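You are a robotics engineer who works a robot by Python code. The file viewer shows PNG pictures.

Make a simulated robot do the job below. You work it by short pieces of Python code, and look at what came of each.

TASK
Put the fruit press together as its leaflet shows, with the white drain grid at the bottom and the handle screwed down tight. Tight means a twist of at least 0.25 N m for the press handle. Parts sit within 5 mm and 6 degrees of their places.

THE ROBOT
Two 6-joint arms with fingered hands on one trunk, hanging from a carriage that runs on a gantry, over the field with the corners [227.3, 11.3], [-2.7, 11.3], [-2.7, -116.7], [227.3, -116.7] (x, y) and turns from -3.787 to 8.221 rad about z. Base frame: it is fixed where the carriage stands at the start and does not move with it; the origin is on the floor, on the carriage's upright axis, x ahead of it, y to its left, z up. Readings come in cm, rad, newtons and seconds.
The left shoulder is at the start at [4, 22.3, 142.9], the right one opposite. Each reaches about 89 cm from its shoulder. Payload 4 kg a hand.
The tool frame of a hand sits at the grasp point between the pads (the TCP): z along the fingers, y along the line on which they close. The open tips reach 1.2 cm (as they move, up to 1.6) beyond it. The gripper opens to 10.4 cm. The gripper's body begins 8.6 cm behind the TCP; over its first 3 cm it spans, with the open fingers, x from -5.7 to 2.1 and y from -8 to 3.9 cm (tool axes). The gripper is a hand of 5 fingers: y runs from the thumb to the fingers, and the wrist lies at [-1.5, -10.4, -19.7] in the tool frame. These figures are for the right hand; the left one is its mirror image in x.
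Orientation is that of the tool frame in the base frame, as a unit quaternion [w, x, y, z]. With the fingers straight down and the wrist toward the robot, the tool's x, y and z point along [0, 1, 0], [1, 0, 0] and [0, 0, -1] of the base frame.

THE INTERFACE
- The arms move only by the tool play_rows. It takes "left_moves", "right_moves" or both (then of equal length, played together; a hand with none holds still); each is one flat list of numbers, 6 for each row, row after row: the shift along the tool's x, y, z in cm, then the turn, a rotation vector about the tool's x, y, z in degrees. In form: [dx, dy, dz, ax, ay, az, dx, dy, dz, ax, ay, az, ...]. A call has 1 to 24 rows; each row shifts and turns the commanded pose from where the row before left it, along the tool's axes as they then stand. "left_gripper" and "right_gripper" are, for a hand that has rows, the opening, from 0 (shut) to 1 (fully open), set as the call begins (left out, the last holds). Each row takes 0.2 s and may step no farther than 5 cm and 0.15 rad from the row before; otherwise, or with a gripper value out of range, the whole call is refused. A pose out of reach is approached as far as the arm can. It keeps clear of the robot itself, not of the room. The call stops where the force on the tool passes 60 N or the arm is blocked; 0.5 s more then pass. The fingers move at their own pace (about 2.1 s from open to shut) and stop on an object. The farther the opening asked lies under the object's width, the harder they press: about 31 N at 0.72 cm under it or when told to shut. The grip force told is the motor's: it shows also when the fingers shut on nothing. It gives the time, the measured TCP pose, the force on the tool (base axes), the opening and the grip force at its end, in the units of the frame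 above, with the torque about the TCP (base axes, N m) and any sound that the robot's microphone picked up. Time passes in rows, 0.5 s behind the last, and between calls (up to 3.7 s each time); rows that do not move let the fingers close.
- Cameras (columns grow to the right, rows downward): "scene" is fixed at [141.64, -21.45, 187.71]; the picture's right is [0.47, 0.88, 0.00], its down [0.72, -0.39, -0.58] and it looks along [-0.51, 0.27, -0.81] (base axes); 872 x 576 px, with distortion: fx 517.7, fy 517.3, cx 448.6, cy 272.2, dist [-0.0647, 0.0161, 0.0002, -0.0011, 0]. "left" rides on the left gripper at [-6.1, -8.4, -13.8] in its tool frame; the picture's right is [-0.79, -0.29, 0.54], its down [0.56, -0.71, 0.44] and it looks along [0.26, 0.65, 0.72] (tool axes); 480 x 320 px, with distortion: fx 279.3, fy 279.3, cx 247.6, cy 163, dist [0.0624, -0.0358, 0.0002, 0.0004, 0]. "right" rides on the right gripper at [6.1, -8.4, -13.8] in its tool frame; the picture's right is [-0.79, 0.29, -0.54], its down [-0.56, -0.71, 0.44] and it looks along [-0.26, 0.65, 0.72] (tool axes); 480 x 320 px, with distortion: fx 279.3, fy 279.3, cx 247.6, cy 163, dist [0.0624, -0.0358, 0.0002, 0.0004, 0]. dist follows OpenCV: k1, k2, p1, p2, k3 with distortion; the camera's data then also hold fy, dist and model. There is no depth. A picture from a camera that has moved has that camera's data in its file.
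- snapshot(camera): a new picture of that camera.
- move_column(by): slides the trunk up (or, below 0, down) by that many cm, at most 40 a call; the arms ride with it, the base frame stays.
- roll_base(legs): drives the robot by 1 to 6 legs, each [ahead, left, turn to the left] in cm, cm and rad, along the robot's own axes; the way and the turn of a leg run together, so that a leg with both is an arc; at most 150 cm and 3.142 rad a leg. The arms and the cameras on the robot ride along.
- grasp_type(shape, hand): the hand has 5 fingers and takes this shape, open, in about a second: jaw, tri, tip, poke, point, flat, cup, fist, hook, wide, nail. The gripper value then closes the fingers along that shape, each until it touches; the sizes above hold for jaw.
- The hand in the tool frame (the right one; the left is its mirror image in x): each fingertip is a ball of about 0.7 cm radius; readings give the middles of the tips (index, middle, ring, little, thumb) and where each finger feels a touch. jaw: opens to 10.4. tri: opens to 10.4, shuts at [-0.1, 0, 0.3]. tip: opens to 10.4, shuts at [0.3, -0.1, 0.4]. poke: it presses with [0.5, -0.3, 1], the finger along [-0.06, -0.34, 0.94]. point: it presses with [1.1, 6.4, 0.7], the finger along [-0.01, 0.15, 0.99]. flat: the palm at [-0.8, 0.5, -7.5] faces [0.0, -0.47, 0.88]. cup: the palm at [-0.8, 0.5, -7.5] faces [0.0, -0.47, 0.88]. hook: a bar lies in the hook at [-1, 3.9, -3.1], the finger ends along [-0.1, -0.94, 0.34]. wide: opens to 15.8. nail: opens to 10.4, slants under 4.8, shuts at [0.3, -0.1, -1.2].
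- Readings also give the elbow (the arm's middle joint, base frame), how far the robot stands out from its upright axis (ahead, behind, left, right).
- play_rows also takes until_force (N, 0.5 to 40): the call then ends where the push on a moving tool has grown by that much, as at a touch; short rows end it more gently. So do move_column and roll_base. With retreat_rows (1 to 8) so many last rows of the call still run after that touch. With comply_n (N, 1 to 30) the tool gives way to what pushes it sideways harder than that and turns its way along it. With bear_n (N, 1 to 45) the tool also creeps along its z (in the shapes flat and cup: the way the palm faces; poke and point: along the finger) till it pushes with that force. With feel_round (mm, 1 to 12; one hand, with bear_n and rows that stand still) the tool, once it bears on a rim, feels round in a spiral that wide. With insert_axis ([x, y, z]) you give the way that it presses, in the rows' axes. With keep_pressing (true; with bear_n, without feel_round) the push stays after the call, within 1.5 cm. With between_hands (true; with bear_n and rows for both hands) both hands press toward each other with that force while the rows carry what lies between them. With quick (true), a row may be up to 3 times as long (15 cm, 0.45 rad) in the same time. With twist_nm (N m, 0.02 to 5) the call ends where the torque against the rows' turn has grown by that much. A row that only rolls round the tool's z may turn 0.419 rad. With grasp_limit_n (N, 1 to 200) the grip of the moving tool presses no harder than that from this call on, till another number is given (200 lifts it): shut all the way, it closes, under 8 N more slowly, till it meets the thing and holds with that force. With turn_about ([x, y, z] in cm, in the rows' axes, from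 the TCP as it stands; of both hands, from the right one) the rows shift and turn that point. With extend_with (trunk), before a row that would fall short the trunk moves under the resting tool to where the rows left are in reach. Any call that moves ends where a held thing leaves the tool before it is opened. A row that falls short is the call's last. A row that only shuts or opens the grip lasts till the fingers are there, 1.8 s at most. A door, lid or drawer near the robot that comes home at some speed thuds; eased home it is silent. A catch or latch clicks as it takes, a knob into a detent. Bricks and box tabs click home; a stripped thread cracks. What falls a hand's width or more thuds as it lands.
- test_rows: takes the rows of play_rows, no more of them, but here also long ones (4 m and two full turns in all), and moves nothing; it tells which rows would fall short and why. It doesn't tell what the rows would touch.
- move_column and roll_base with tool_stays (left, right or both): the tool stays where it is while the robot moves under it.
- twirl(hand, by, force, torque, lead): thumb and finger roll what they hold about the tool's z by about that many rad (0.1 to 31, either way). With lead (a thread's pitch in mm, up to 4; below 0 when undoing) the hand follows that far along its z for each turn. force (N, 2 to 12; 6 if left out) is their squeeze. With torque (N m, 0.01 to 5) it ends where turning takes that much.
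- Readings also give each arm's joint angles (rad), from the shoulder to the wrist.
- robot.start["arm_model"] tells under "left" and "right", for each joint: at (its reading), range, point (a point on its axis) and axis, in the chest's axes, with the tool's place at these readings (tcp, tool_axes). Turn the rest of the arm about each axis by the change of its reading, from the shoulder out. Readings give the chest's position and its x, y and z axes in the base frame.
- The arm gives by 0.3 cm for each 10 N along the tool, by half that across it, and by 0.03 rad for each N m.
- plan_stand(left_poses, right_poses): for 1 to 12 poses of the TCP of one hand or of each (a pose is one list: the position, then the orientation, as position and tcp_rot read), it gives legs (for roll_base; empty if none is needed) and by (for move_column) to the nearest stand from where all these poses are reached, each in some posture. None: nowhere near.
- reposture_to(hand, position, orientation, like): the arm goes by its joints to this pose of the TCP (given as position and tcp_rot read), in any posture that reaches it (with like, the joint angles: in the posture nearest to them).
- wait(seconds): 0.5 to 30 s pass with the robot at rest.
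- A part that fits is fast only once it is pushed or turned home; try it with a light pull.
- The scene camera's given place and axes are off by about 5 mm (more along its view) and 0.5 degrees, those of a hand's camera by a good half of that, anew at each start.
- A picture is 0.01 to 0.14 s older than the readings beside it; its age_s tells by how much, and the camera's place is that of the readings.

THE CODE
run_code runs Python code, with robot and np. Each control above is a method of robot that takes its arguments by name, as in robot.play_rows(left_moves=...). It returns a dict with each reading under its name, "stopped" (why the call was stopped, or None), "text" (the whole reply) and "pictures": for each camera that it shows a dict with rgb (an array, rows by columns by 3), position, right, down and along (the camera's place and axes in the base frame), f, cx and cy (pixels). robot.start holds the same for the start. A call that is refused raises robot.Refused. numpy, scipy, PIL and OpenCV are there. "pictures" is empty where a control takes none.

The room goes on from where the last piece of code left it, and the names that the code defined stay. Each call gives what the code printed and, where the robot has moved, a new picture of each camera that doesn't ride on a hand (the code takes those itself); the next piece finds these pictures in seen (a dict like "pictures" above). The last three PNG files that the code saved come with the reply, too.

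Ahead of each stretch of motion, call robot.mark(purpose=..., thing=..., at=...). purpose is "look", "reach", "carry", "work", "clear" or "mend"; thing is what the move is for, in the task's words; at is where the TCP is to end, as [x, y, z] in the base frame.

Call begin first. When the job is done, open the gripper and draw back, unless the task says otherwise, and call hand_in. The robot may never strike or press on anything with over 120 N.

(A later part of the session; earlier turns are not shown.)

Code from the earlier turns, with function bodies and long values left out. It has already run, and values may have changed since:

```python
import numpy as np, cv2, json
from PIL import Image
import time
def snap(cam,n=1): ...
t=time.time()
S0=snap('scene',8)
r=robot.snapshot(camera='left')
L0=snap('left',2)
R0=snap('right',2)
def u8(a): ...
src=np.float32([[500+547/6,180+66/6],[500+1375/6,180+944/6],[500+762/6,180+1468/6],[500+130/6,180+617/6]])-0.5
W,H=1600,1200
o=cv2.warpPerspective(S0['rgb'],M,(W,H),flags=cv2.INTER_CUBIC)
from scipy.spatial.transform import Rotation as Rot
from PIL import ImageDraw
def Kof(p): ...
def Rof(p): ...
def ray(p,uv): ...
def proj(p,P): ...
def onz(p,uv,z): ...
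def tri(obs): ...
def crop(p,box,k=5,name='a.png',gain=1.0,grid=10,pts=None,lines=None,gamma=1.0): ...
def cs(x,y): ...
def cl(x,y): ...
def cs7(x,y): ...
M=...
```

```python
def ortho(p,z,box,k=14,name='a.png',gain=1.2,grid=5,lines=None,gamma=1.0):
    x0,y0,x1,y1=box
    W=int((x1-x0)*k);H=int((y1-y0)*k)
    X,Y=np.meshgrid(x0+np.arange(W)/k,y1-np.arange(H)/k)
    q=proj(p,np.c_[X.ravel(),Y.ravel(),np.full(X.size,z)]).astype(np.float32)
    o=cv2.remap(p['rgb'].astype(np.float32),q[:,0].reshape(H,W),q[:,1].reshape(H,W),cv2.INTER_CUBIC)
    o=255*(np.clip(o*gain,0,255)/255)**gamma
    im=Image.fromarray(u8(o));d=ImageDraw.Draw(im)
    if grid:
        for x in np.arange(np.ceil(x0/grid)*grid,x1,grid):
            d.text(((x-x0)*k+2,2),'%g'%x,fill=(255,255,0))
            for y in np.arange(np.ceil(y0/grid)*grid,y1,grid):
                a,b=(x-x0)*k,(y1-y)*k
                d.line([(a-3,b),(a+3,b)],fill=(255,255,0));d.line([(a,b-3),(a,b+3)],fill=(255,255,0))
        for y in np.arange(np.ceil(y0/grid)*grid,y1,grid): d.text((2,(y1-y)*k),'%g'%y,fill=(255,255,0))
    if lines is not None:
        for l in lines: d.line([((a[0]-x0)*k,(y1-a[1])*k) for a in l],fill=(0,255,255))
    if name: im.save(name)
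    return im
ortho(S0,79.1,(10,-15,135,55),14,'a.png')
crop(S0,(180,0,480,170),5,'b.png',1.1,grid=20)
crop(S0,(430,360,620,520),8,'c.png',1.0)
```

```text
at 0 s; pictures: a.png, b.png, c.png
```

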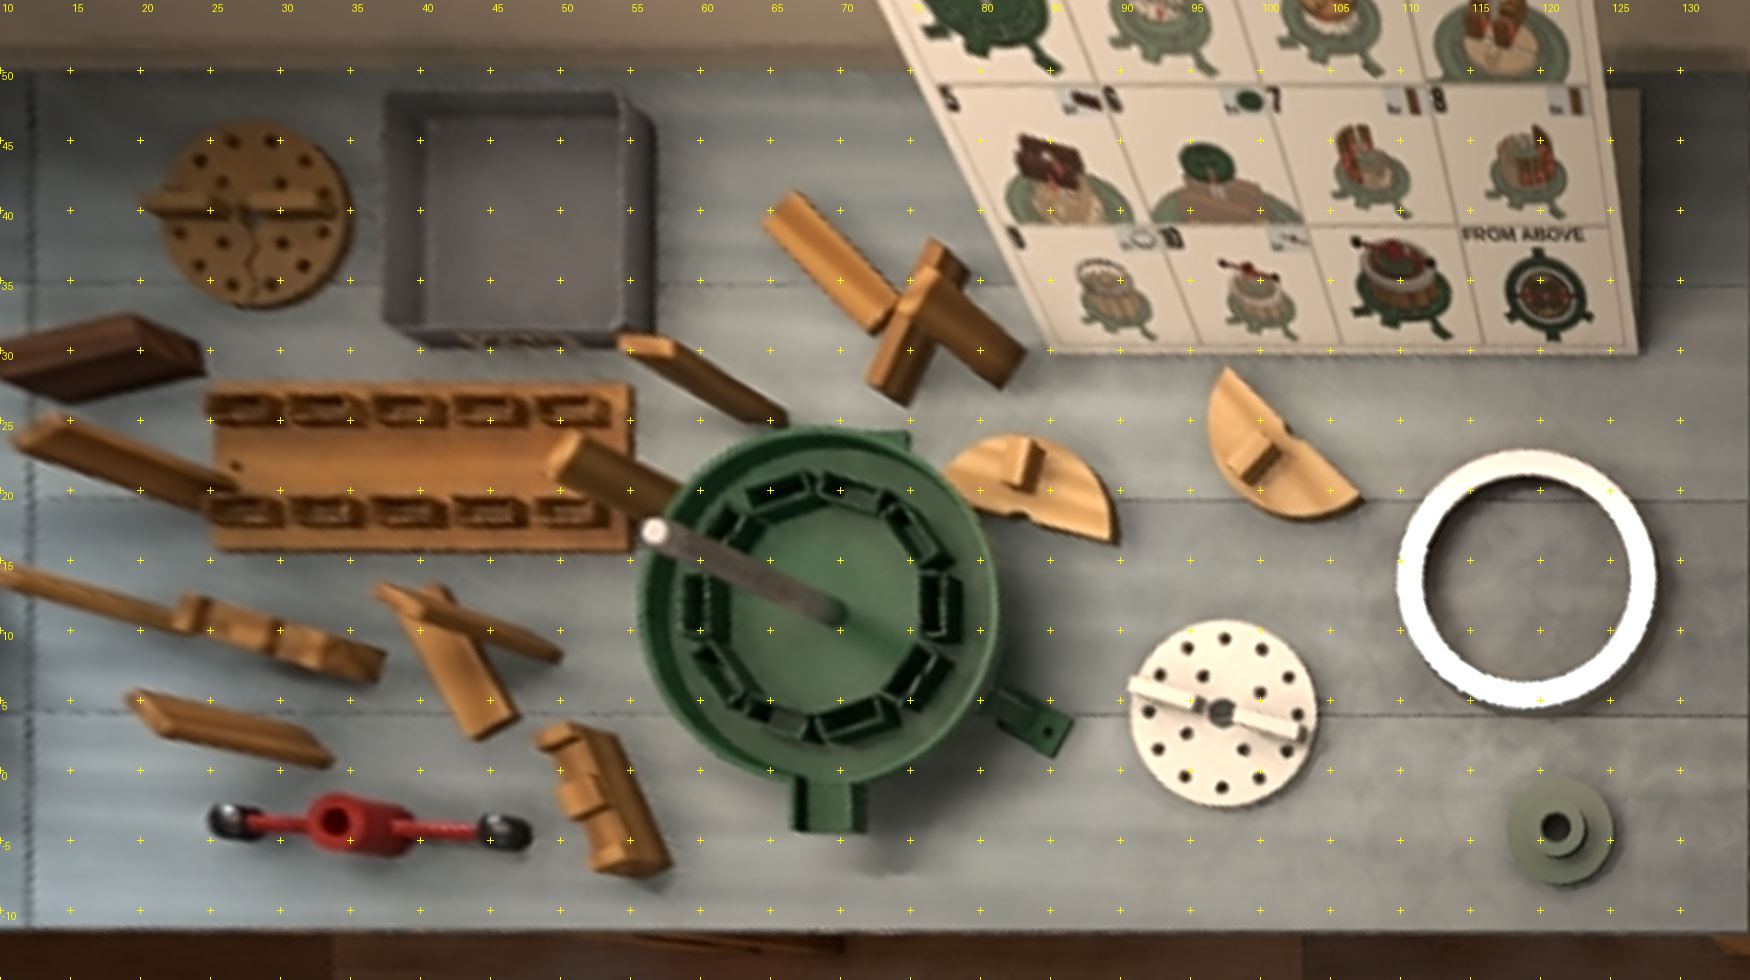

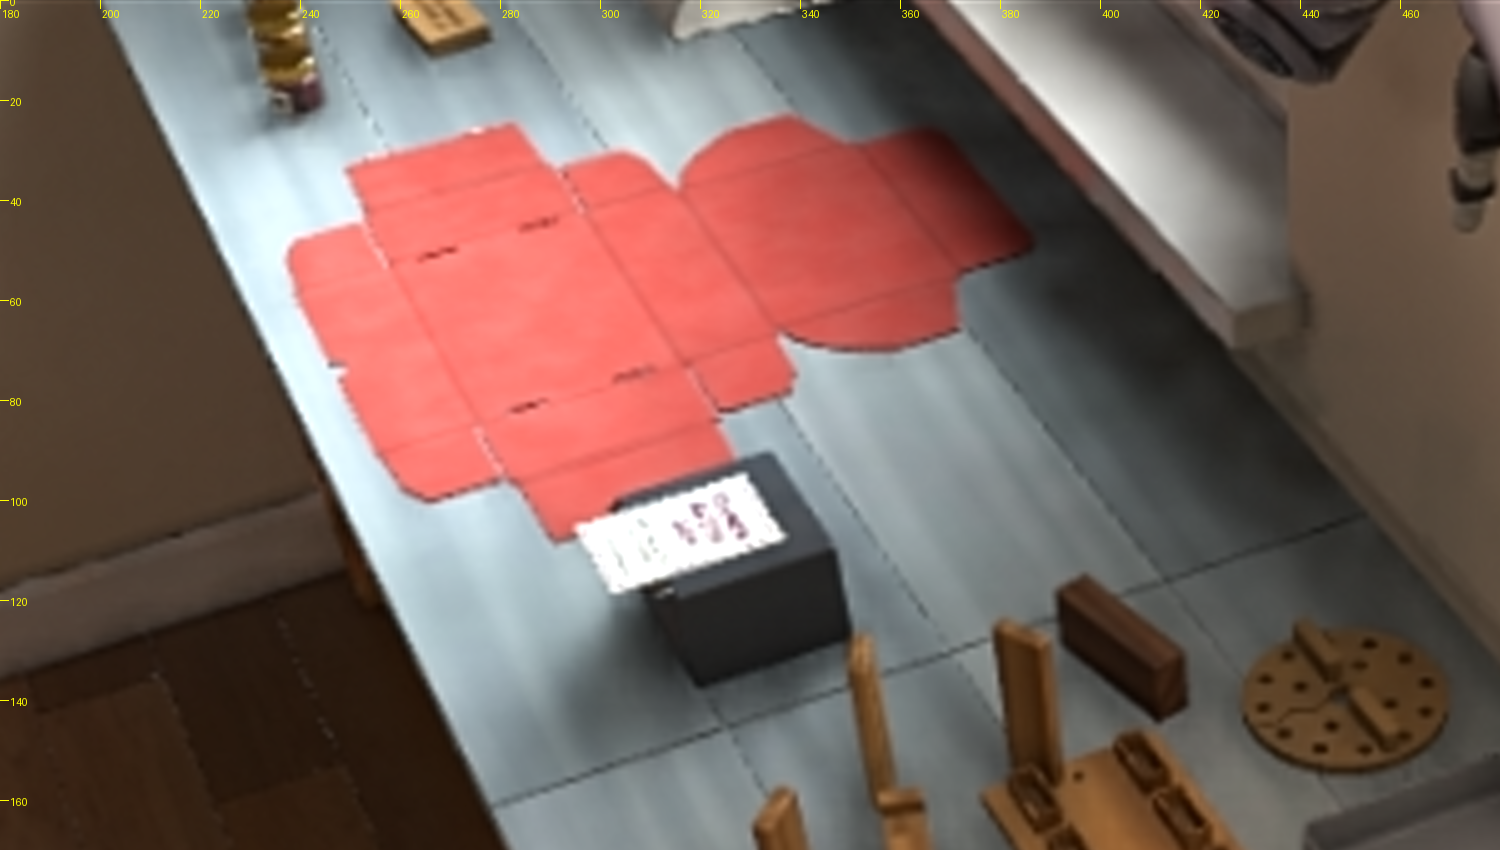

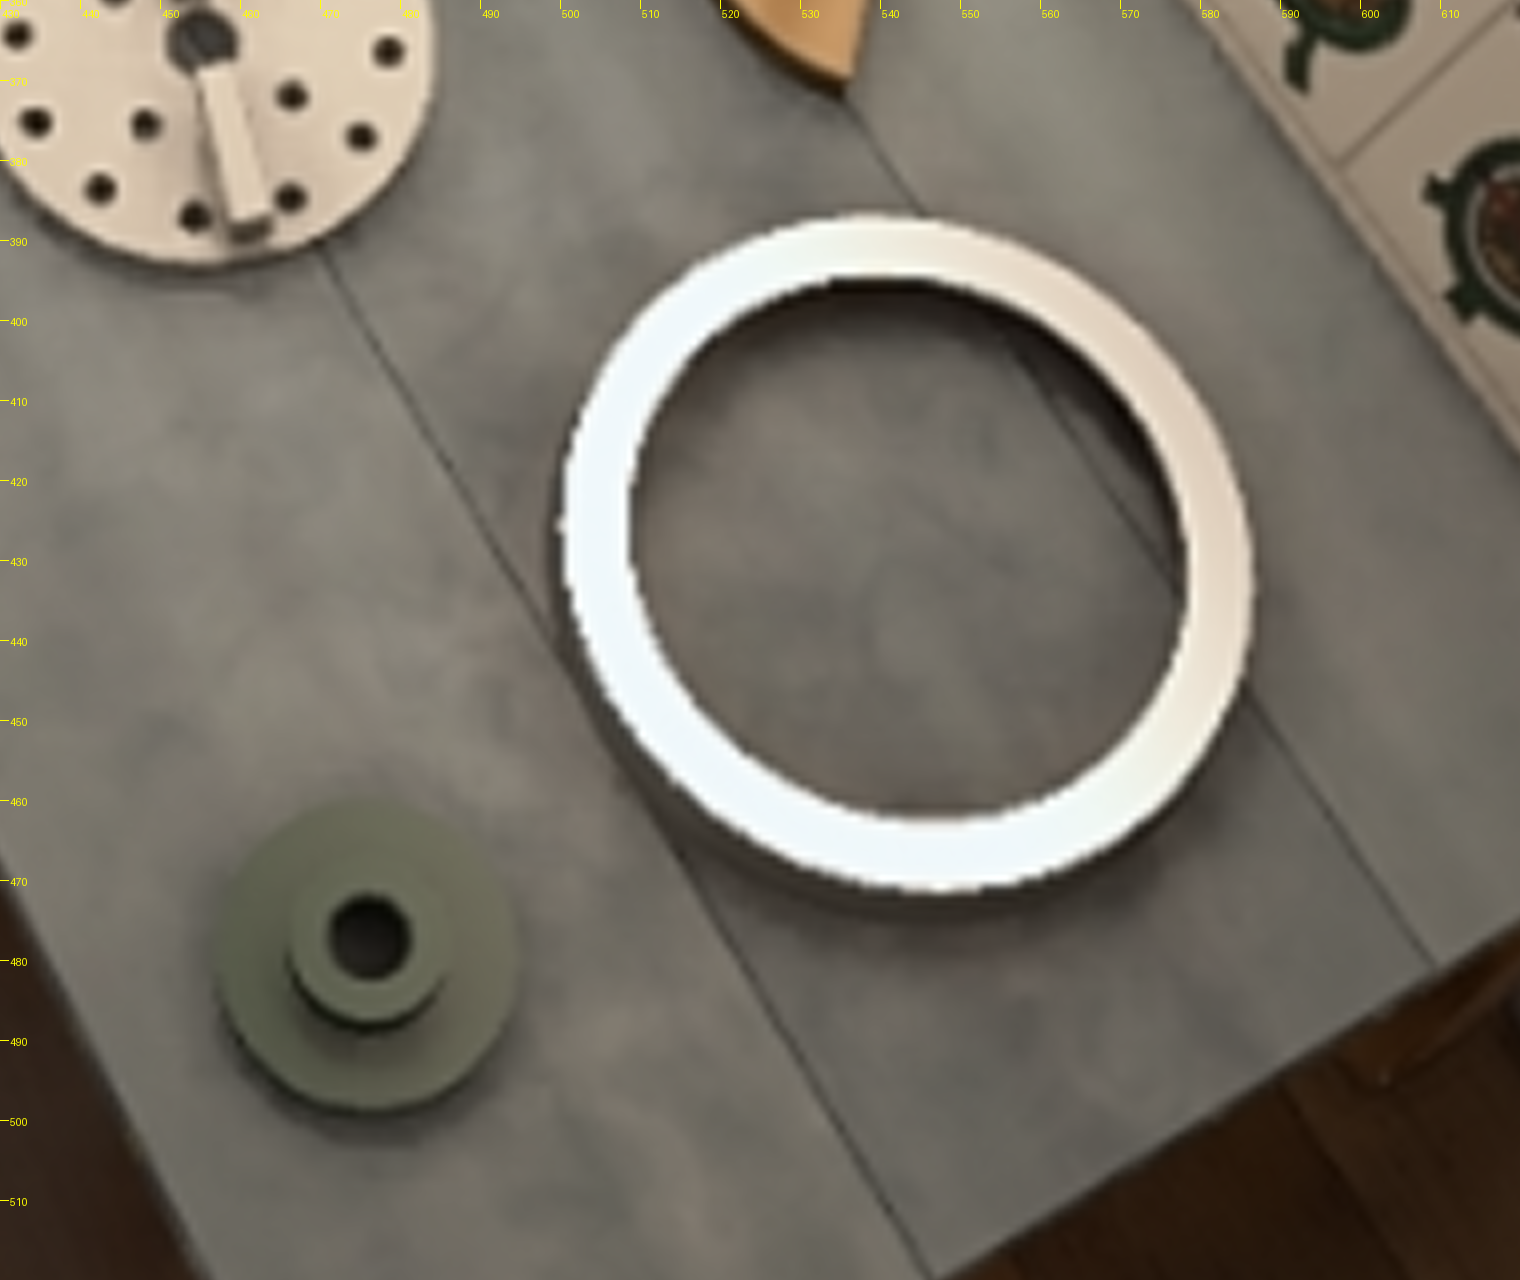

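```python
AM=robot.start['arm_model']
IDX=[0,1,3,4,5,6]
def rv(a,t):
    a=np.array(a,float);a/=np.linalg.norm(a)
    K=np.array([[0,-a[2],a[1]],[a[2],0,-a[0]],[-a[1],a[0],0]])
    return np.eye(3)+np.sin(t)*K+(1-np.cos(t))*K@K
def orth(R):
    U,_,Vt=np.linalg.svd(R);return U@Vt
ARM={}
for h in('left','right'):
    m=AM[h]
    ARM[h]=dict(q0=np.array(m['at'])[IDX],lim=np.array(m['range'])[IDX],pt=np.array(m['point'])[IDX],ax=np.array([np.array(a)/np.linalg.norm(a) for a in np.array(m['axis'])[IDX]]),tcp=np.array(m['tcp']),R=orth(np.array(m['tool_axes']).T))
def fk(h,q,full=False):
    A=ARM[h];R=np.eye(3);t=np.zeros(3);pts=[];axs=[]
    for i in range(6):
        pts.append(R@A['pt'][i]+t);axs.append(R@A['ax'][i])
        Ri=rv(A['ax'][i],q[i]-A['q0'][i])
        t=t+R@(A['pt'][i]-Ri@A['pt'][i]);R=R@Ri
    P=R@A['tcp']+t;RR=R@A['R']
    return (P,RR,np.array(pts),np.array(axs)) if full else (P,RR)
def ik(h,P,R,q,it=40):
    q=np.array(q,float);lim=ARM[h]['lim']
    for k in range(it):
        p,r,pts,axs=fk(h,q,True)
        e=np.r_[(P-p)/30,Rot.from_matrix(R@r.T).as_rotvec()]
        if np.abs(e).max()<2e-4: return q,True
        J=np.vstack([np.cross(axs,p-pts).T/30,axs.T])
        dq=J.T@np.linalg.solve(J@J.T+1e-4*np.eye(6),e)
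        dq*=min(1,0.4/np.abs(dq).max())
        q=np.clip(q+dq,lim[:,0],lim[:,1])
    return q,False
def Rz(d): return rv([0,0,1],np.radians(d))
def Rx(d): return rv([1,0,0],np.radians(d))
def Ry(d): return rv([0,1,0],np.radians(d))
RD=np.array([[0,1,0],[1,0,0],[0,0,-1.]]).T
def down(yaw): return Rz(yaw)@RD   # yaw = heading of tool y
def tochest(P,R,base):
    x,y,hd,z=base;B=Rz(hd)
    return B.T@(np.array(P)-[x,y,z]),B.T@R
def margin(h,q):
    lim=ARM[h]['lim'];return np.minimum(q-lim[:,0],lim[:,1]-q).min()
def allik(h,P,R,n=25,seed=0):
    rng=np.random.default_rng(seed);lim=ARM[h]['lim'];S=[]
    for i in range(n):
        q,ok=ik(h,P,R,rng.uniform(lim[:,0],lim[:,1]),60)
        if ok and not any(np.abs(q-s).max()<0.02 for s in S):S.append(q)
    return S
for h in ARM:
    print(h,fk(h,ARM[h]['q0']))
    for s in allik(h,ARM[h]['tcp'],ARM[h]['R'],40): print(s,fk(h,s,True)[2][2])
P,R,pts,axs=fk('right',ARM['right']['q0'],True)
print((pts-P)@R,axs@R)
```

```text
left (array([ 49.1 ,  38.31, -22.78]), array([[-0.,  1.,  0.],
       [ 1., -0.,  0.],
       [ 0.,  0., -1.]]))
[ 0.34  1.03  1.9  -2.17  1.45 -2.86] [ 12.79  51.85 -15.58]
[ 0.32  0.68  2.2   0.65 -1.75  0.39] [ 15.22  43.95 -24.47]
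[-0.51  2.26  1.86 -1.61  0.32 -2.36] [17.39 48.75 17.74]
[-0.48  2.02  2.22  0.77 -0.59  1.39] [13.64 53.3  11.81]
right (array([ 48.69, -38.61, -26.18]), array([[-0.,  1.,  0.],
       [ 1.,  0.,  0.],
       [-0.,  0., -1.]]))
[ 0.24  1.04  1.89 -2.19  1.34 -2.86] [ 11.11 -52.05 -16.05]
[ 0.22  0.68  2.19  0.62 -1.64  0.38] [ 12.74 -44.06 -25.37]
[-0.61  2.32  1.86 -1.85  0.24 -2.07] [ 19.92 -47.42  17.58]
[-0.59  2.    2.19  0.6  -0.56  1.49] [ 14.44 -53.64  10.11]
[[ 23.39 -44.68 -26.18]
 [ 16.32 -44.68 -26.18]
 [-15.02 -34.25 -36.29]
 [-12.06 -26.85 -29.7 ]
 [ -1.5  -10.45 -19.73]
 [ -1.5   -7.13 -15.34]] [[-1.   -0.   -0.  ]
 [ 0.   -0.83 -0.56]
 [ 0.41  0.51 -0.76]
 [ 0.53  0.54  0.65]
 [-0.08  0.8  -0.6 ]
 [-0.    0.6   0.8 ]]
at 0 s; pictures: none, as the robot has not moved
```

```python
def follow(h,q,poses):
    qs=[]
    for P,R in poses:
        q2,ok=ik(h,P,R,q)
        if not ok or np.abs(q2-q).max()>0.6: return qs,False
        q=q2;qs.append(q)
    return qs,True
def interp(P0,R0,P1,R1,n=None,ds=3,da=0.1):
    r=Rot.from_matrix(R1@R0.T).as_rotvec()
    if n is None:n=int(max(1,np.ceil(np.linalg.norm(np.array(P1)-P0)/ds),np.ceil(np.linalg.norm(r)/da)))
    return [(np.array(P0)+(np.array(P1)-P0)*t,Rot.from_rotvec(r*t).as_matrix()@R0) for t in np.arange(1,n+1)/n]
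def yawrange(h,P,y0):
    A=ARM[h]
    qs,ok=follow(h,A['q0'],interp(A['tcp'],A['R'],np.array(P,float),down(y0)))
    if not ok:return None
    o=[]
    for sg in(-1,1):
        q2,ok=follow(h,qs[-1],[(np.array(P,float),down(y0+sg*5*i)) for i in range(1,73)])
        o.append(y0+sg*5*len(q2))
    return o,qs[-1].round(1).tolist()
for h,sg in(('right',-1),('left',1)):
  for z in(-35,-45,-55):
    for x in(35,45,55):
        print(h,z,x,[yawrange(h,(x,y*sg,z),-25*sg) for y in(0,20,40)])
```

```text
right -35 35 [None, ([10, 55], [-1.1, 2.4, 2.4, -0.4, -0.8, 2.3]), None]
right -35 45 [None, None, ([-65, 35], [-0.8, 1.9, 2.0, 0.5, -0.2, 1.1])]
right -35 55 [None, None, None]
right -45 35 [None, None, None]
right -45 45 [None, None, None]
right -45 55 [None, None, None]
right -55 35 [None, None, None]
right -55 45 [None, None, None]
right -55 55 [None, None, None]
left -35 35 [None, None, None]
left -35 45 [None, ([-75, 0], [0.1, -0.1, 2.2, 0.1, -1.8, -0.4]), ([-95, 90], [-0.1, 1.0, 2.1, 1.0, -1.1, 0.0])]
left -35 55 [None, ([-85, 35], [0.4, -0.1, 1.9, 0.2, -1.6, -0.4]), ([-90, 110], [0.3, 0.6, 1.7, 0.8, -1.4, -0.3])]
left -45 35 [None, ([-95, -5], [-0.3, -0.2, 2.3, 0.2, -1.4, -0.5]), ([-120, 110], [-0.7, 1.1, 2.1, 0.7, -0.6, 0.2])]
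left -45 45 [None, ([-100, 15], [-0.0, -0.1, 2.0, 0.2, -1.4, -0.4]), ([-105, 115], [-0.1, 0.7, 1.9, 0.9, -1.1, -0.2])]
left -45 55 [None, ([-125, 155], [0.3, -0.1, 1.7, 0.2, -1.4, -0.4]), ([-100, 150], [0.3, 0.5, 1.5, 0.8, -1.2, -0.5])]
left -55 35 [None, ([-115, 20], [-0.3, -0.1, 2.0, 0.2, -1.1, -0.5]), ([-125, 140], [-0.4, 0.7, 1.9, 0.8, -0.8, -0.4])]
left -55 45 [None, ([-135, 155], [-0.1, -0.1, 1.8, 0.2, -1.1, -0.5]), ([-160, 180], [-0.1, 0.5, 1.6, 0.8, -1.0, -0.5])]
left -55 55 [None, ([-105, 110], [0.2, -0.1, 1.4, 0.2, -1.1, -0.5]), ([-70, 115], [0.3, 0.4, 1.2, 0.7, -1.0, -0.7])]
at 0 s; pictures: none, as the robot has not moved
```

```python
QN={'right':np.array([-0.1,0.5,1.8,0.7,-1.1,-0.4]),'left':np.array([-0.1,0.5,1.8,0.7,-1.1,-0.4])}
def smin(h,q):
    p,r,pts,axs=fk(h,q,True)
    J=np.vstack([np.cross(axs,p-pts).T/30,axs.T]);return np.linalg.svd(J)[1][-1]
def seedq(h,P,R):
    # continuation from a nominal low-elbow pose
    p0,r0=fk(h,QN[h])
    qs,ok=follow(h,QN[h],interp(p0,r0,P,R,ds=8,da=0.25))
    return (qs[-1],True) if ok else (None,False)
def evalstand(h,base,poses,q=None,verbose=False):
    cp=[tochest(P,R,base) for P,R in poses]
    if q is None:
        q,ok=seedq(h,*cp[0])
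        if not ok:return -1,None
    sc=9;Q=[q]
    for a,b in zip([cp[0]]+cp[:-1],cp):
        qs,ok=follow(h,q,interp(*a,*b,ds=8,da=0.25))
        if not ok:return -1,None
        q=qs[-1];Q.append(q)
        s=min(min(margin(h,x),2.5*smin(h,x)) for x in qs)
        if verbose:print(q,round(margin(h,q),2),round(smin(h,q),2))
        sc=min(sc,s)
    return sc,Q[1:]
def search(h,poses,xs,ys,hs,zs,top=8):
    o=[]
    for x in xs:
        for y in ys:
            for hd in hs:
                for z in zs:
                    s,_=evalstand(h,(x,y,hd,z),poses)
                    if s>0:o.append((round(s,2),x,y,hd,z))
    o.sort(reverse=True);return o[:top]
t=time.time()
gp=[((101,12,104),Rx(15)@down(75)),((101.6,3.4,81),down(75)),((101.6,3.4,104),down(75)),((77.1,10,104),down(90)),((77.1,10,86.5),down(90))]
print(search('right',gp,range(35,66,10),(-45,-37,-30),(80,90,100),(142.8,150),12),time.time()-t)
for y in (40,45,50):
    d=ray(S0,(432,65))[0];print(S0['position']+d*(y-S0['position'][1])/d[1])
```

```text
[(np.float64(0.5), 45, -45, 90, 142.8), (np.float64(0.43), 55, -45, 100, 150), (np.float64(0.38), 45, -30, 80, 150), (np.float64(0.33), 45, -37, 80, 142.8), (np.float64(0.31), 45, -37, 90, 150), (np.float64(0.31), 45, -45, 80, 142.8), (np.float64(0.26), 55, -45, 90, 150), (np.float64(0.25), 35, -30, 80, 142.8), (np.float64(0.24), 55, -45, 90, 142.8), (np.float64(0.21), 55, -37, 90, 150), (np.float64(0.17), 65, -45, 100, 150), (np.float64(0.16), 55, -30, 90, 150)] 3.423902988433838
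[16.91 40.   99.06]
[ 6.76 45.   91.85]
[-3.39 50.   84.64]
at 0 s; pictures: none, as the robot has not moved
```

```python
ST={}
LOG=[]
def upd(r,show=True):
    global ST
    ST=dict(ST);ST.update({k:v for k,v in r.items() if k!='pictures'});LOG.append(r.get('text'))
    if show:print(r['text'])
    return r
def q2R(q): return Rot.from_quat([q[1],q[2],q[3],q[0]]).as_matrix()
def R2q(R):
    q=Rot.from_matrix(R).as_quat();return [float(q[3]),float(q[0]),float(q[1]),float(q[2])]
def pose(h): return np.array(ST[h+'_position'],float),q2R(ST[h+'_tcp_rot'])
def base():
    c=ST['chest position'];a=ST['chest axes'][0]
    return (c[0],c[1],np.degrees(np.arctan2(a[1],a[0])),c[2])
def leg(b0,x,y,hd):
    th=np.radians(hd-b0[2]);d=(Rz(b0[2]).T@np.array([x-b0[0],y-b0[1],0]))[:2]
    if abs(th)>1e-6:
        V=np.array([[np.sin(th),-(1-np.cos(th))],[1-np.cos(th),np.sin(th)]])/th;d=np.linalg.solve(V,d)
    return [float(d[0]),float(d[1]),float(th)]
upd(robot.start,False)
robot.mark(purpose='reach',thing='white drain grid',at=[101.6,3.4,81])
l=leg(base(),45,-45,90);print(l)
r=upd(robot.roll_base(legs=[l]))
L1=snap('left',3);R1=snap('right',3)
crop(L1,(0,0,480,320),3.3,'a.png',1.3,grid=20);crop(R1,(0,0,480,320),3.3,'b.png',1.2,grid=20)
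```

```text
[0.02356194490192292, -70.66227276086843, 1.5707963267948966]
time_s: 4.3
left_position: [7.01, 3.66, 120.14]
left_tcp_rot: [0.0, -0.003, 1.0, 0.0]
left_contact_force: [-0.6, 0.3, -0.1]
left_torque: [0.03, 0.03, 0.0]
left_width: 10.36
left_gripper_force: 0.0
left_shape: jaw
left_fingertips: [[-1.05, 5.76, 0.29], [0.96, 5.99, 0.47], [3.1, 5.87, -0.02], [5.47, 5.51, -1.77], [-0.03, -5.87, 0.2]]
left_joint angles: [0.318, 0.681, 0.0, 2.203, 0.649, -1.745, 0.387]
left_elbow: [1.64, -30.23, 118.42]
right_position: [84.0, 3.69, 116.73]
right_tcp_rot: [0.0, -0.003, 1.0, -0.001]
right_contact_force: [0.7, -0.8, -1.1]
right_torque: [-0.01, 0.0, 0.0]
right_width: 10.39
right_gripper_force: 0.1
right_shape: jaw
right_fingertips: [[1.13, 5.8, 0.26], [-1.0, 5.88, 0.44], [-3.18, 5.92, 0.05], [-5.47, 5.5, -1.82], [0.02, -5.87, 0.22]]
right_joint angles: [-0.592, 1.997, 0.0, 2.187, 0.599, -0.557, 1.492]
right_elbow: [99.43, -30.58, 153.08]
trunk travel left (down, up): [-68.2, 11.8]
robot x, y, heading: [45.26, -45.16, 1.579]
stands out: [56.7, 9.4, 51.8, 61.7]
chest position: [45.59, -45.21, 142.81]
chest axes: [[-0.0064, 1.0, -0.0001], [-1.0, -0.0064, 0.0001], [0.0001, 0.0001, 1.0]]
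cut short: leg 1
at 4 s; pictures: scene, a.png, b.png
```

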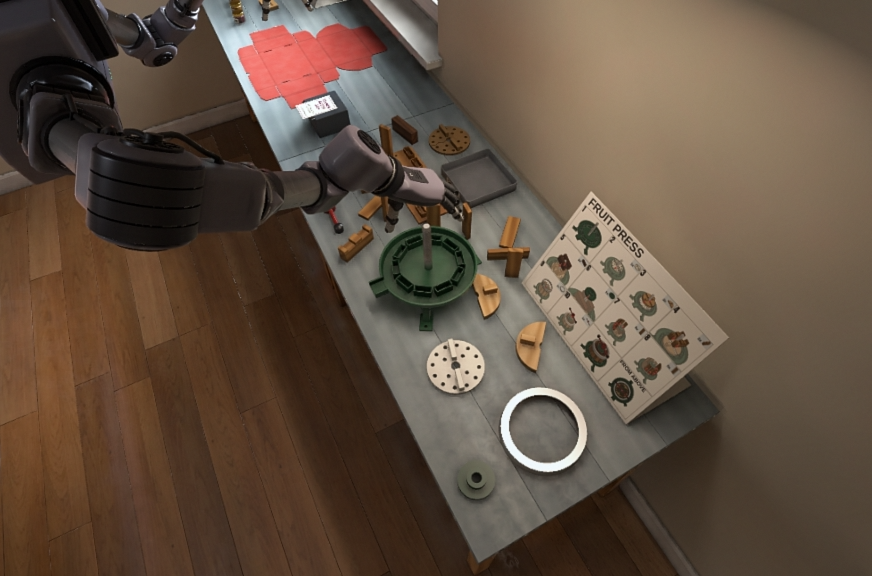

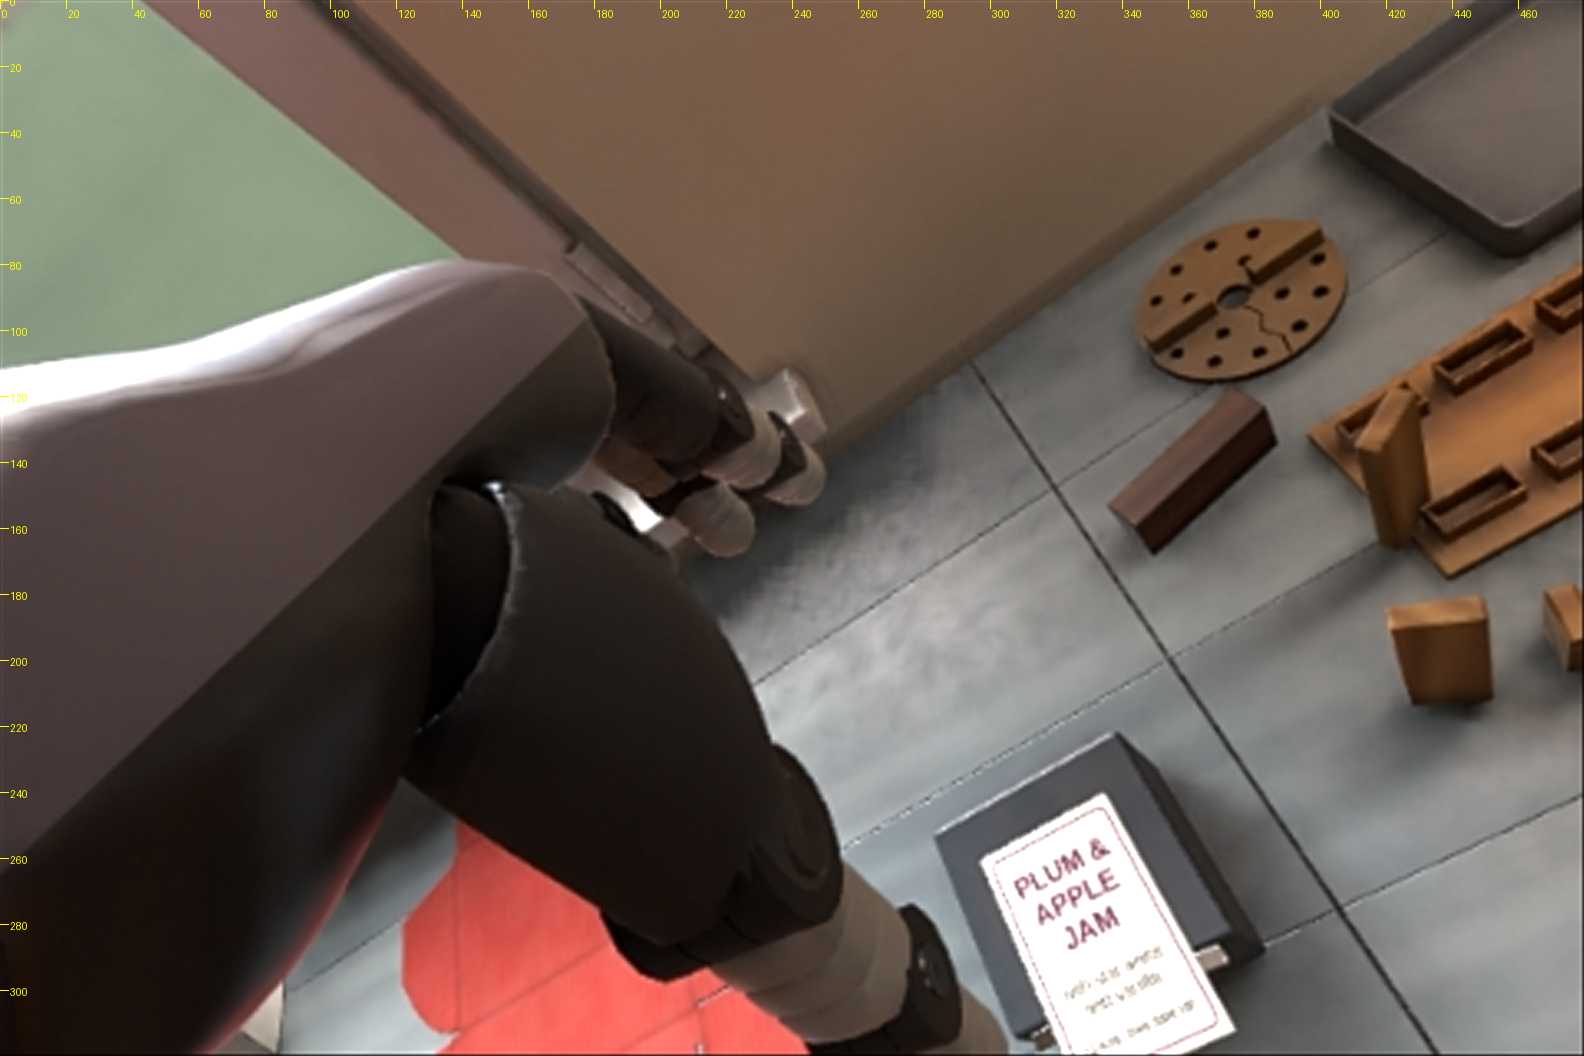

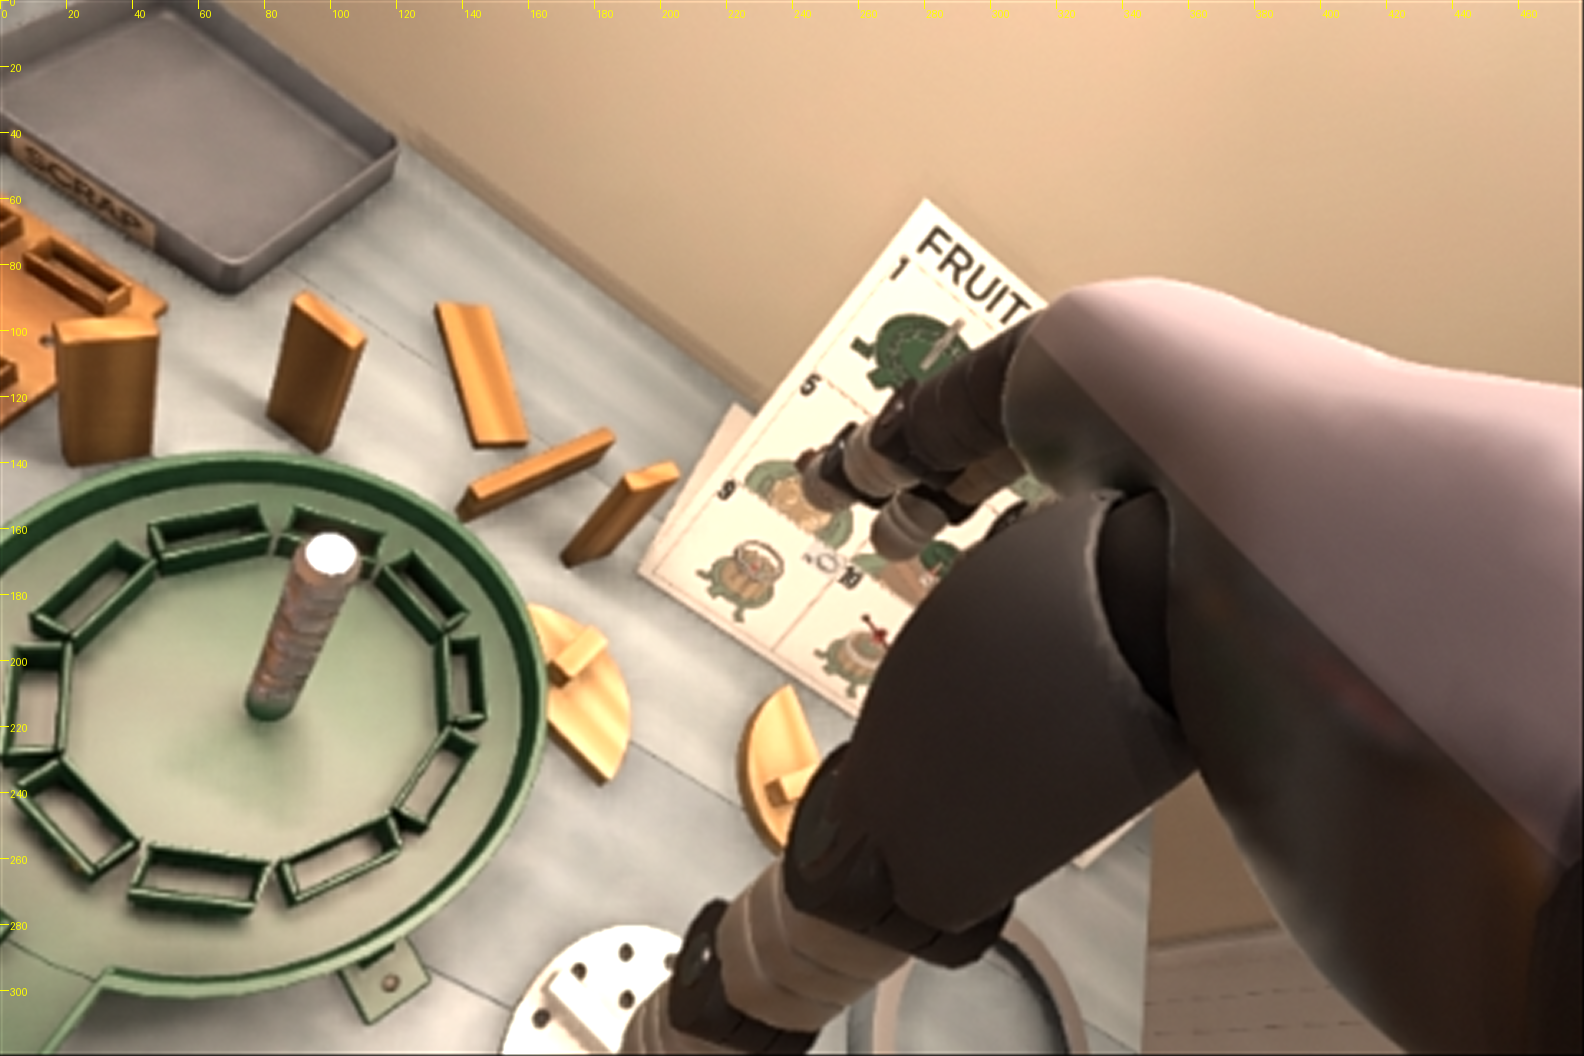

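```python
def camtool(h,p,Pp,Rp):
    return Rp.T@(p['position']-Pp),Rof(p)@Rp
CT={'right':camtool('right',R1,*pose('right')),'left':camtool('left',L1,*pose('left'))}
print(CT)
def vcam(h,P,R):
    p=dict(R1 if h=='right' else L1);t,A=CT[h];B=A@R.T
    p.update(position=np.array(P)+R@t,right=B[0],down=B[1],along=B[2]);return p
TL=np.array([85.3,44.8,105.4]);TR=np.array([127.1,44.8,105.4]);BL=np.array([85.5,29.8,79.3])
def lp(u,v):return TL+(TR-TL)*u/1600+(BL-TL)*v/1200
pan=[lp(620,300),lp(1000,300),lp(1380,330),lp(230,680),lp(1380,1020)]
for P,yaw,tl in(((104,14,106),60,15),((104,16,106),55,20),((108,18,104),55,20),((108,18,104),50,15)):
    R=Rz(yaw-90)@Rx(tl)@down(90)
    c=vcam('right',P,R);print(P,yaw,tl,c['position'],proj(c,pan).round(0).tolist(),np.linalg.norm(pan[0]-c['position']))
    s,Q=evalstand('right',base(),[(P,R)],verbose=True)
q0=np.array(ST['right_joint angles'])[IDX]
b=base()
for t in np.linspace(0,1,9):
    p,r,pts,_=fk('right',q0+(Q[0]-q0)*t,True);print(Rz(b[2])@p+[b[0],b[1],b[3]],(Rz(b[2])@r)[:,2])
```

```text
{'right': (array([  6.17,  -8.39, -13.79]), array([[-0.79,  0.29, -0.54],
       [-0.56, -0.7 ,  0.44],
       [-0.26,  0.65,  0.72]])), 'left': (array([ -6.39,  -8.43, -13.89]), array([[-0.79, -0.29,  0.54],
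       [ 0.56, -0.71,  0.44],
       [ 0.26,  0.65,  0.72]]))}
(104, 14, 106) 60 15 [ 92.82   6.97 117.15] [[135.0, 53.0], [205.0, 84.0], [253.0, 111.0], [8.0, 98.0], [216.0, 202.0]] 39.64034572409294
[ 0.31  0.61  1.41  0.17 -0.93  0.54] 1.02 0.4
(104, 16, 106) 55 20 [ 91.72   9.22 116.09] [[109.0, 69.0], [184.0, 98.0], [234.0, 122.0], [-36.0, 125.0], [201.0, 218.0]] 37.50265303452987
[ 0.35  0.54  1.32 -0.05 -0.85  0.67] 0.94 0.4
(108, 18, 104) 55 20 [ 95.72  11.22 114.09] [[75.0, 46.0], [168.0, 85.0], [227.0, 114.0], [-104.0, 111.0], [191.0, 221.0]] 33.99417645104128
[ 0.48  0.54  1.05 -0.01 -0.69  0.59] 0.94 0.33
(108, 18, 104) 50 15 [ 95.77  13.02 115.15] [[57.0, 28.0], [160.0, 64.0], [223.0, 92.0], [-121.0, 110.0], [191.0, 200.0]] 32.9217266027487
[ 0.56  0.52  1.   -0.04 -0.81  0.62] 0.92 0.32
[ 83.92   3.73 116.63] [ 0.  0. -1.]
[ 92.49   8.66 121.7 ] [ 0.07  0.21 -0.97]
[101.3   10.69 125.3 ] [ 0.16  0.36 -0.92]
[109.28  10.73 126.42] [ 0.24  0.42 -0.87]
[115.38   9.99 124.66] [ 0.31  0.43 -0.85]
[118.71   9.72 120.42] [ 0.33  0.39 -0.86]
[118.67  10.83 114.66] [ 0.3   0.34 -0.89]
[115.04  13.68 108.74] [ 0.24  0.27 -0.93]
[108.  18. 104.] [ 0.17  0.2  -0.97]
at 4 s; pictures: none, as the robot has not moved
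```

```python
P=np.array([106,16,105.]);R=Rz(53-90)@Rx(20)@down(90)
s,Q=evalstand('right',base(),[(P,R)],verbose=True)
def q7(q):return [float(q[0]),float(q[1]),0.0]+[float(x) for x in q[2:]]
robot.mark(purpose='look',thing='leaflet',at=P.tolist())
r=upd(robot.reposture_to(hand='right',position=P.tolist(),orientation=R2q(R),like=q7(Q[0])))
R2=snap('right',4)
crop(R2,(0,0,480,320),3.3,'a.png',1.0,grid=20)
def leaf(p,name,box=(0,0,1600,1200),k=1,gain=1):
    U,V=np.meshgrid(np.arange(box[0],box[2],1/k),np.arange(box[1],box[3],1/k))
    X=TL+(TR-TL)*U.reshape(-1,1)/1600+(BL-TL)*V.reshape(-1,1)/1200
    q=proj(p,X).astype(np.float32)
    o=cv2.remap(p['rgb'].astype(np.float32),q[:,0].reshape(U.shape),q[:,1].reshape(U.shape),cv2.INTER_CUBIC)
    Image.fromarray(u8(o*gain)).save(name)
leaf(R2,'b.png')
```

```text
[ 0.38  0.54  1.24 -0.06 -0.81  0.69] 0.95 0.38
time_s: 7.6
left_position: [7.06, 3.66, 120.13]
left_tcp_rot: [0.0, -0.003, 1.0, 0.0]
left_contact_force: [0.3, 0.0, 0.4]
left_torque: [-0.01, -0.01, -0.02]
left_width: 10.36
left_gripper_force: 0.1
left_shape: jaw
left_fingertips: [[-1.05, 5.76, 0.29], [0.96, 5.99, 0.47], [3.1, 5.87, -0.02], [5.47, 5.51, -1.77], [-0.03, -5.87, 0.2]]
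left_joint angles: [0.316, 0.679, 0.0, 2.203, 0.648, -1.744, 0.386]
left_elbow: [1.78, -30.42, 118.48]
right_position: [106.05, 16.05, 104.87]
right_tcp_rot: [0.056, 0.313, 0.934, 0.165]
right_contact_force: [0.2, -0.2, 0.4]
right_torque: [0.01, -0.02, 0.02]
right_width: 10.39
right_gripper_force: 0.0
right_shape: jaw
right_fingertips: [[1.13, 5.8, 0.26], [-1.0, 5.88, 0.44], [-3.18, 5.92, 0.05], [-5.47, 5.5, -1.82], [0.02, -5.87, 0.22]]
right_joint angles: [0.379, 0.539, 0.0, 1.232, -0.073, -0.801, 0.698]
right_elbow: [85.55, -27.38, 116.5]
trunk travel left (down, up): [-68.2, 11.8]
robot x, y, heading: [45.29, -45.16, 1.579]
stands out: [67.2, 9.4, 51.7, 68.9]
chest position: [45.75, -45.28, 142.91]
chest axes: [[-0.0066, 1.0, 0.0], [-1.0, -0.0066, -0.0001], [-0.0001, 0.0, 1.0]]
at 8 s; pictures: scene, a.png, b.png
```

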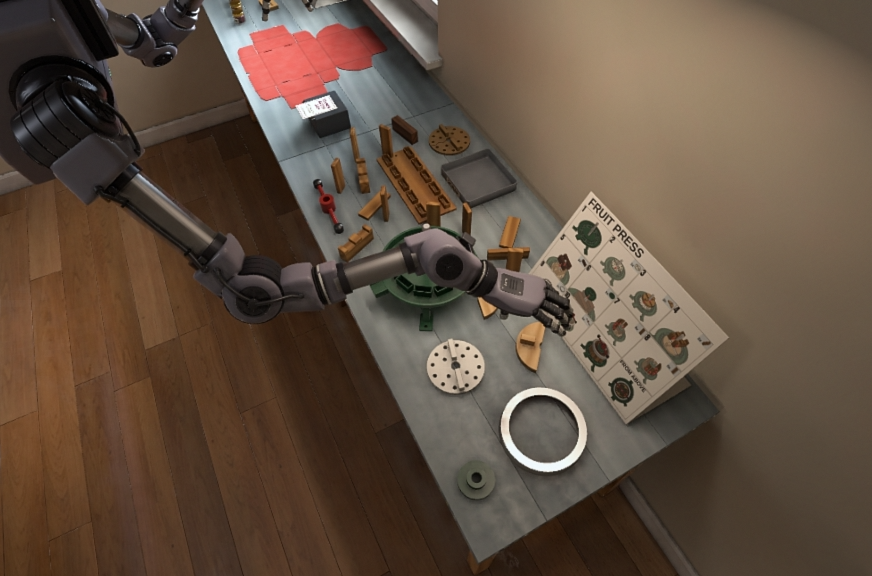

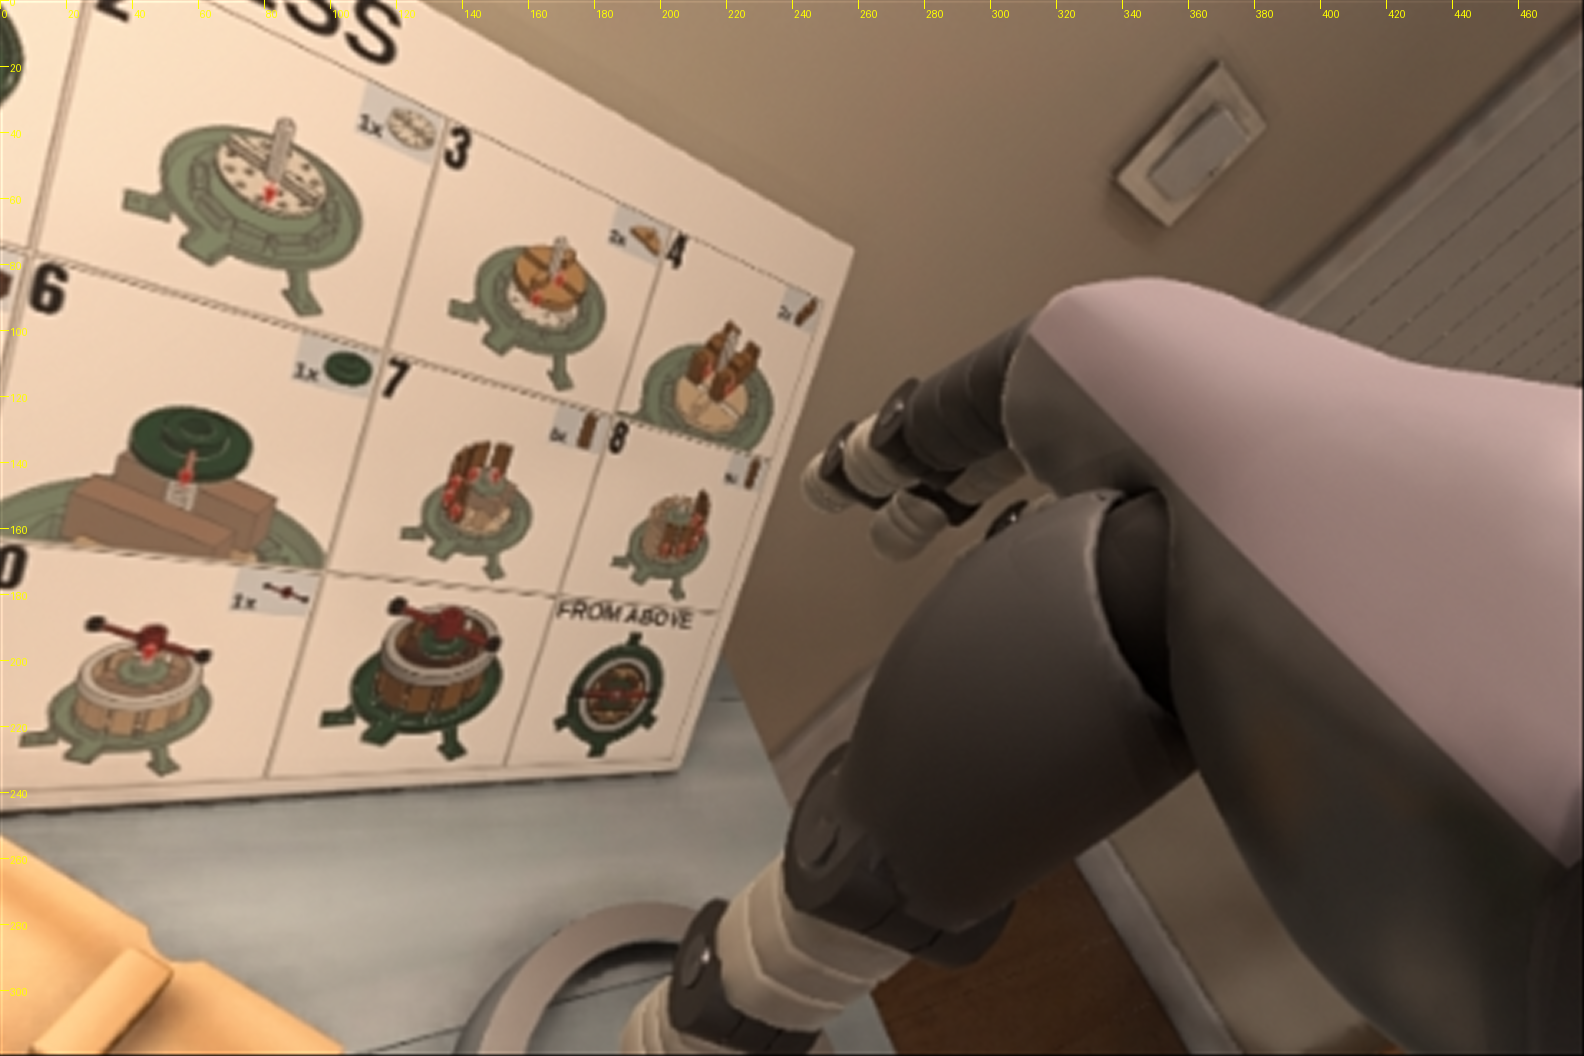

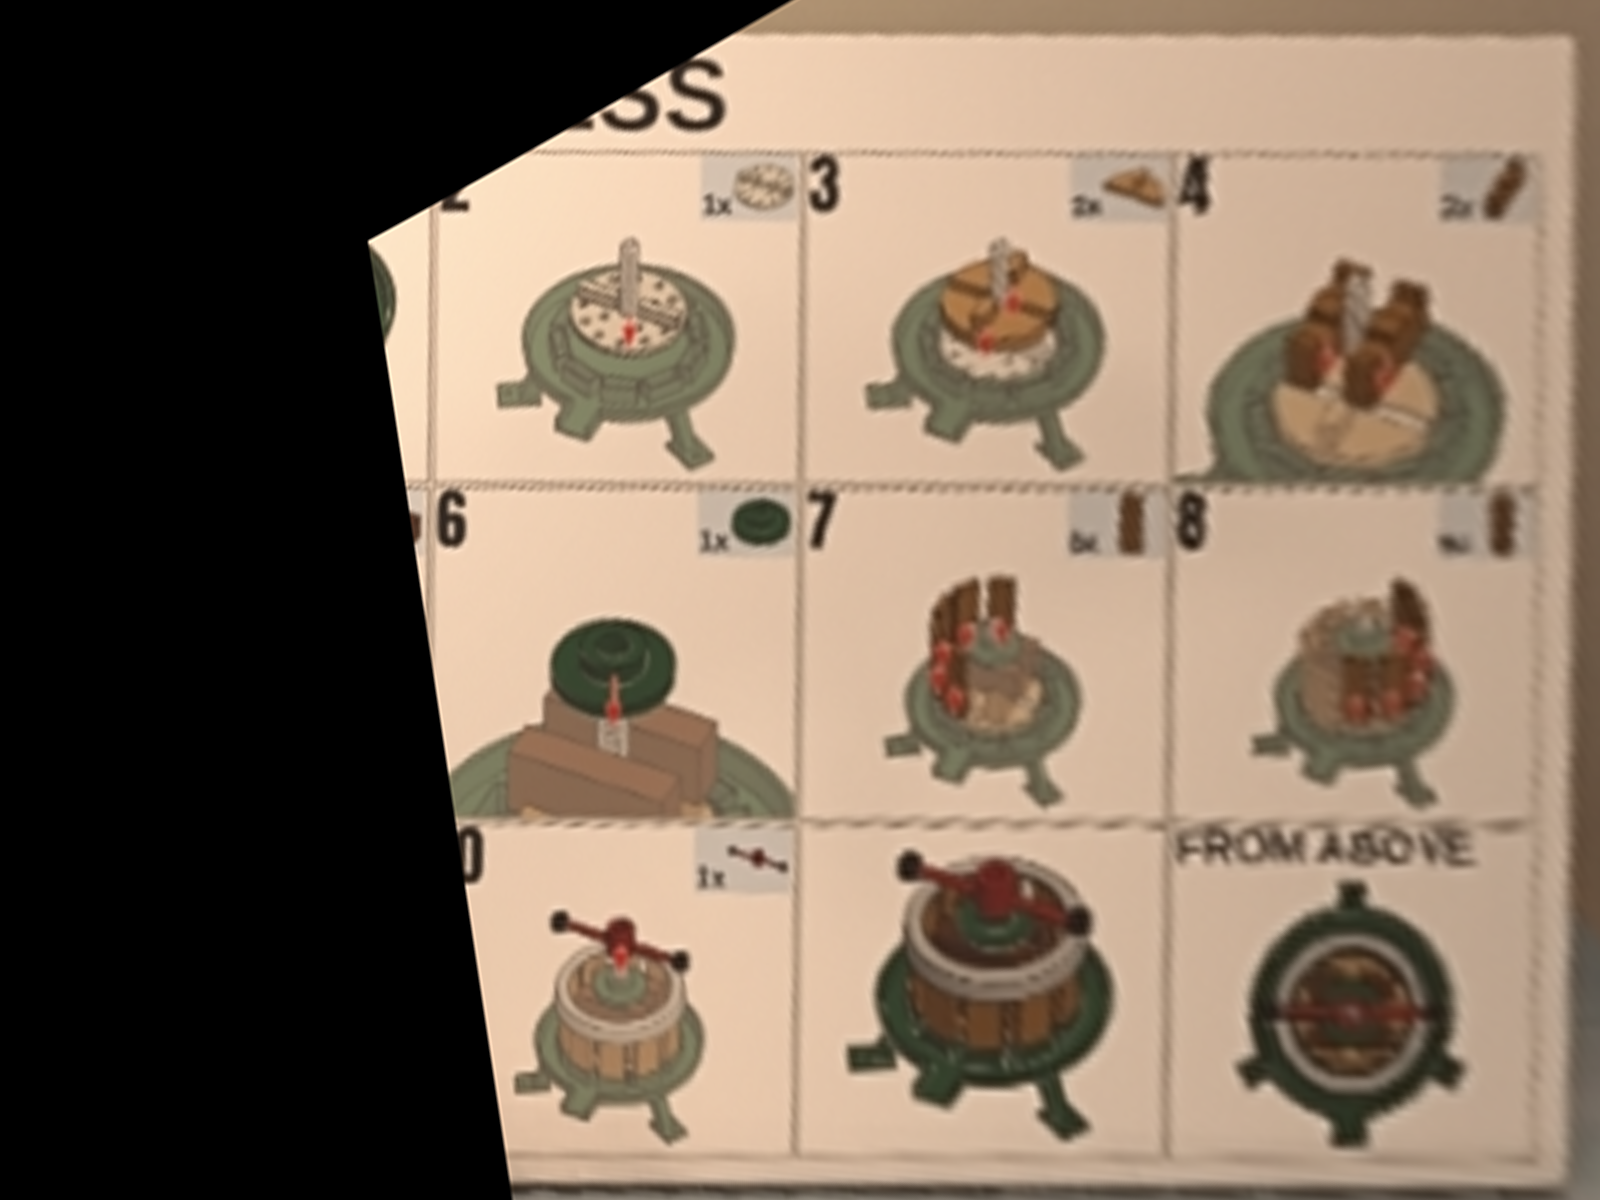

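```python
crop(R1,(0,40,260,320),5.5,'a.png',1.0)
crop(R0,(0,0,200,100),8,'b.png',1.1)
crop(L1,(280,20,480,230),7,'c.png',1.4)
```

```text
at 8 s; pictures: a.png, b.png, c.png
```

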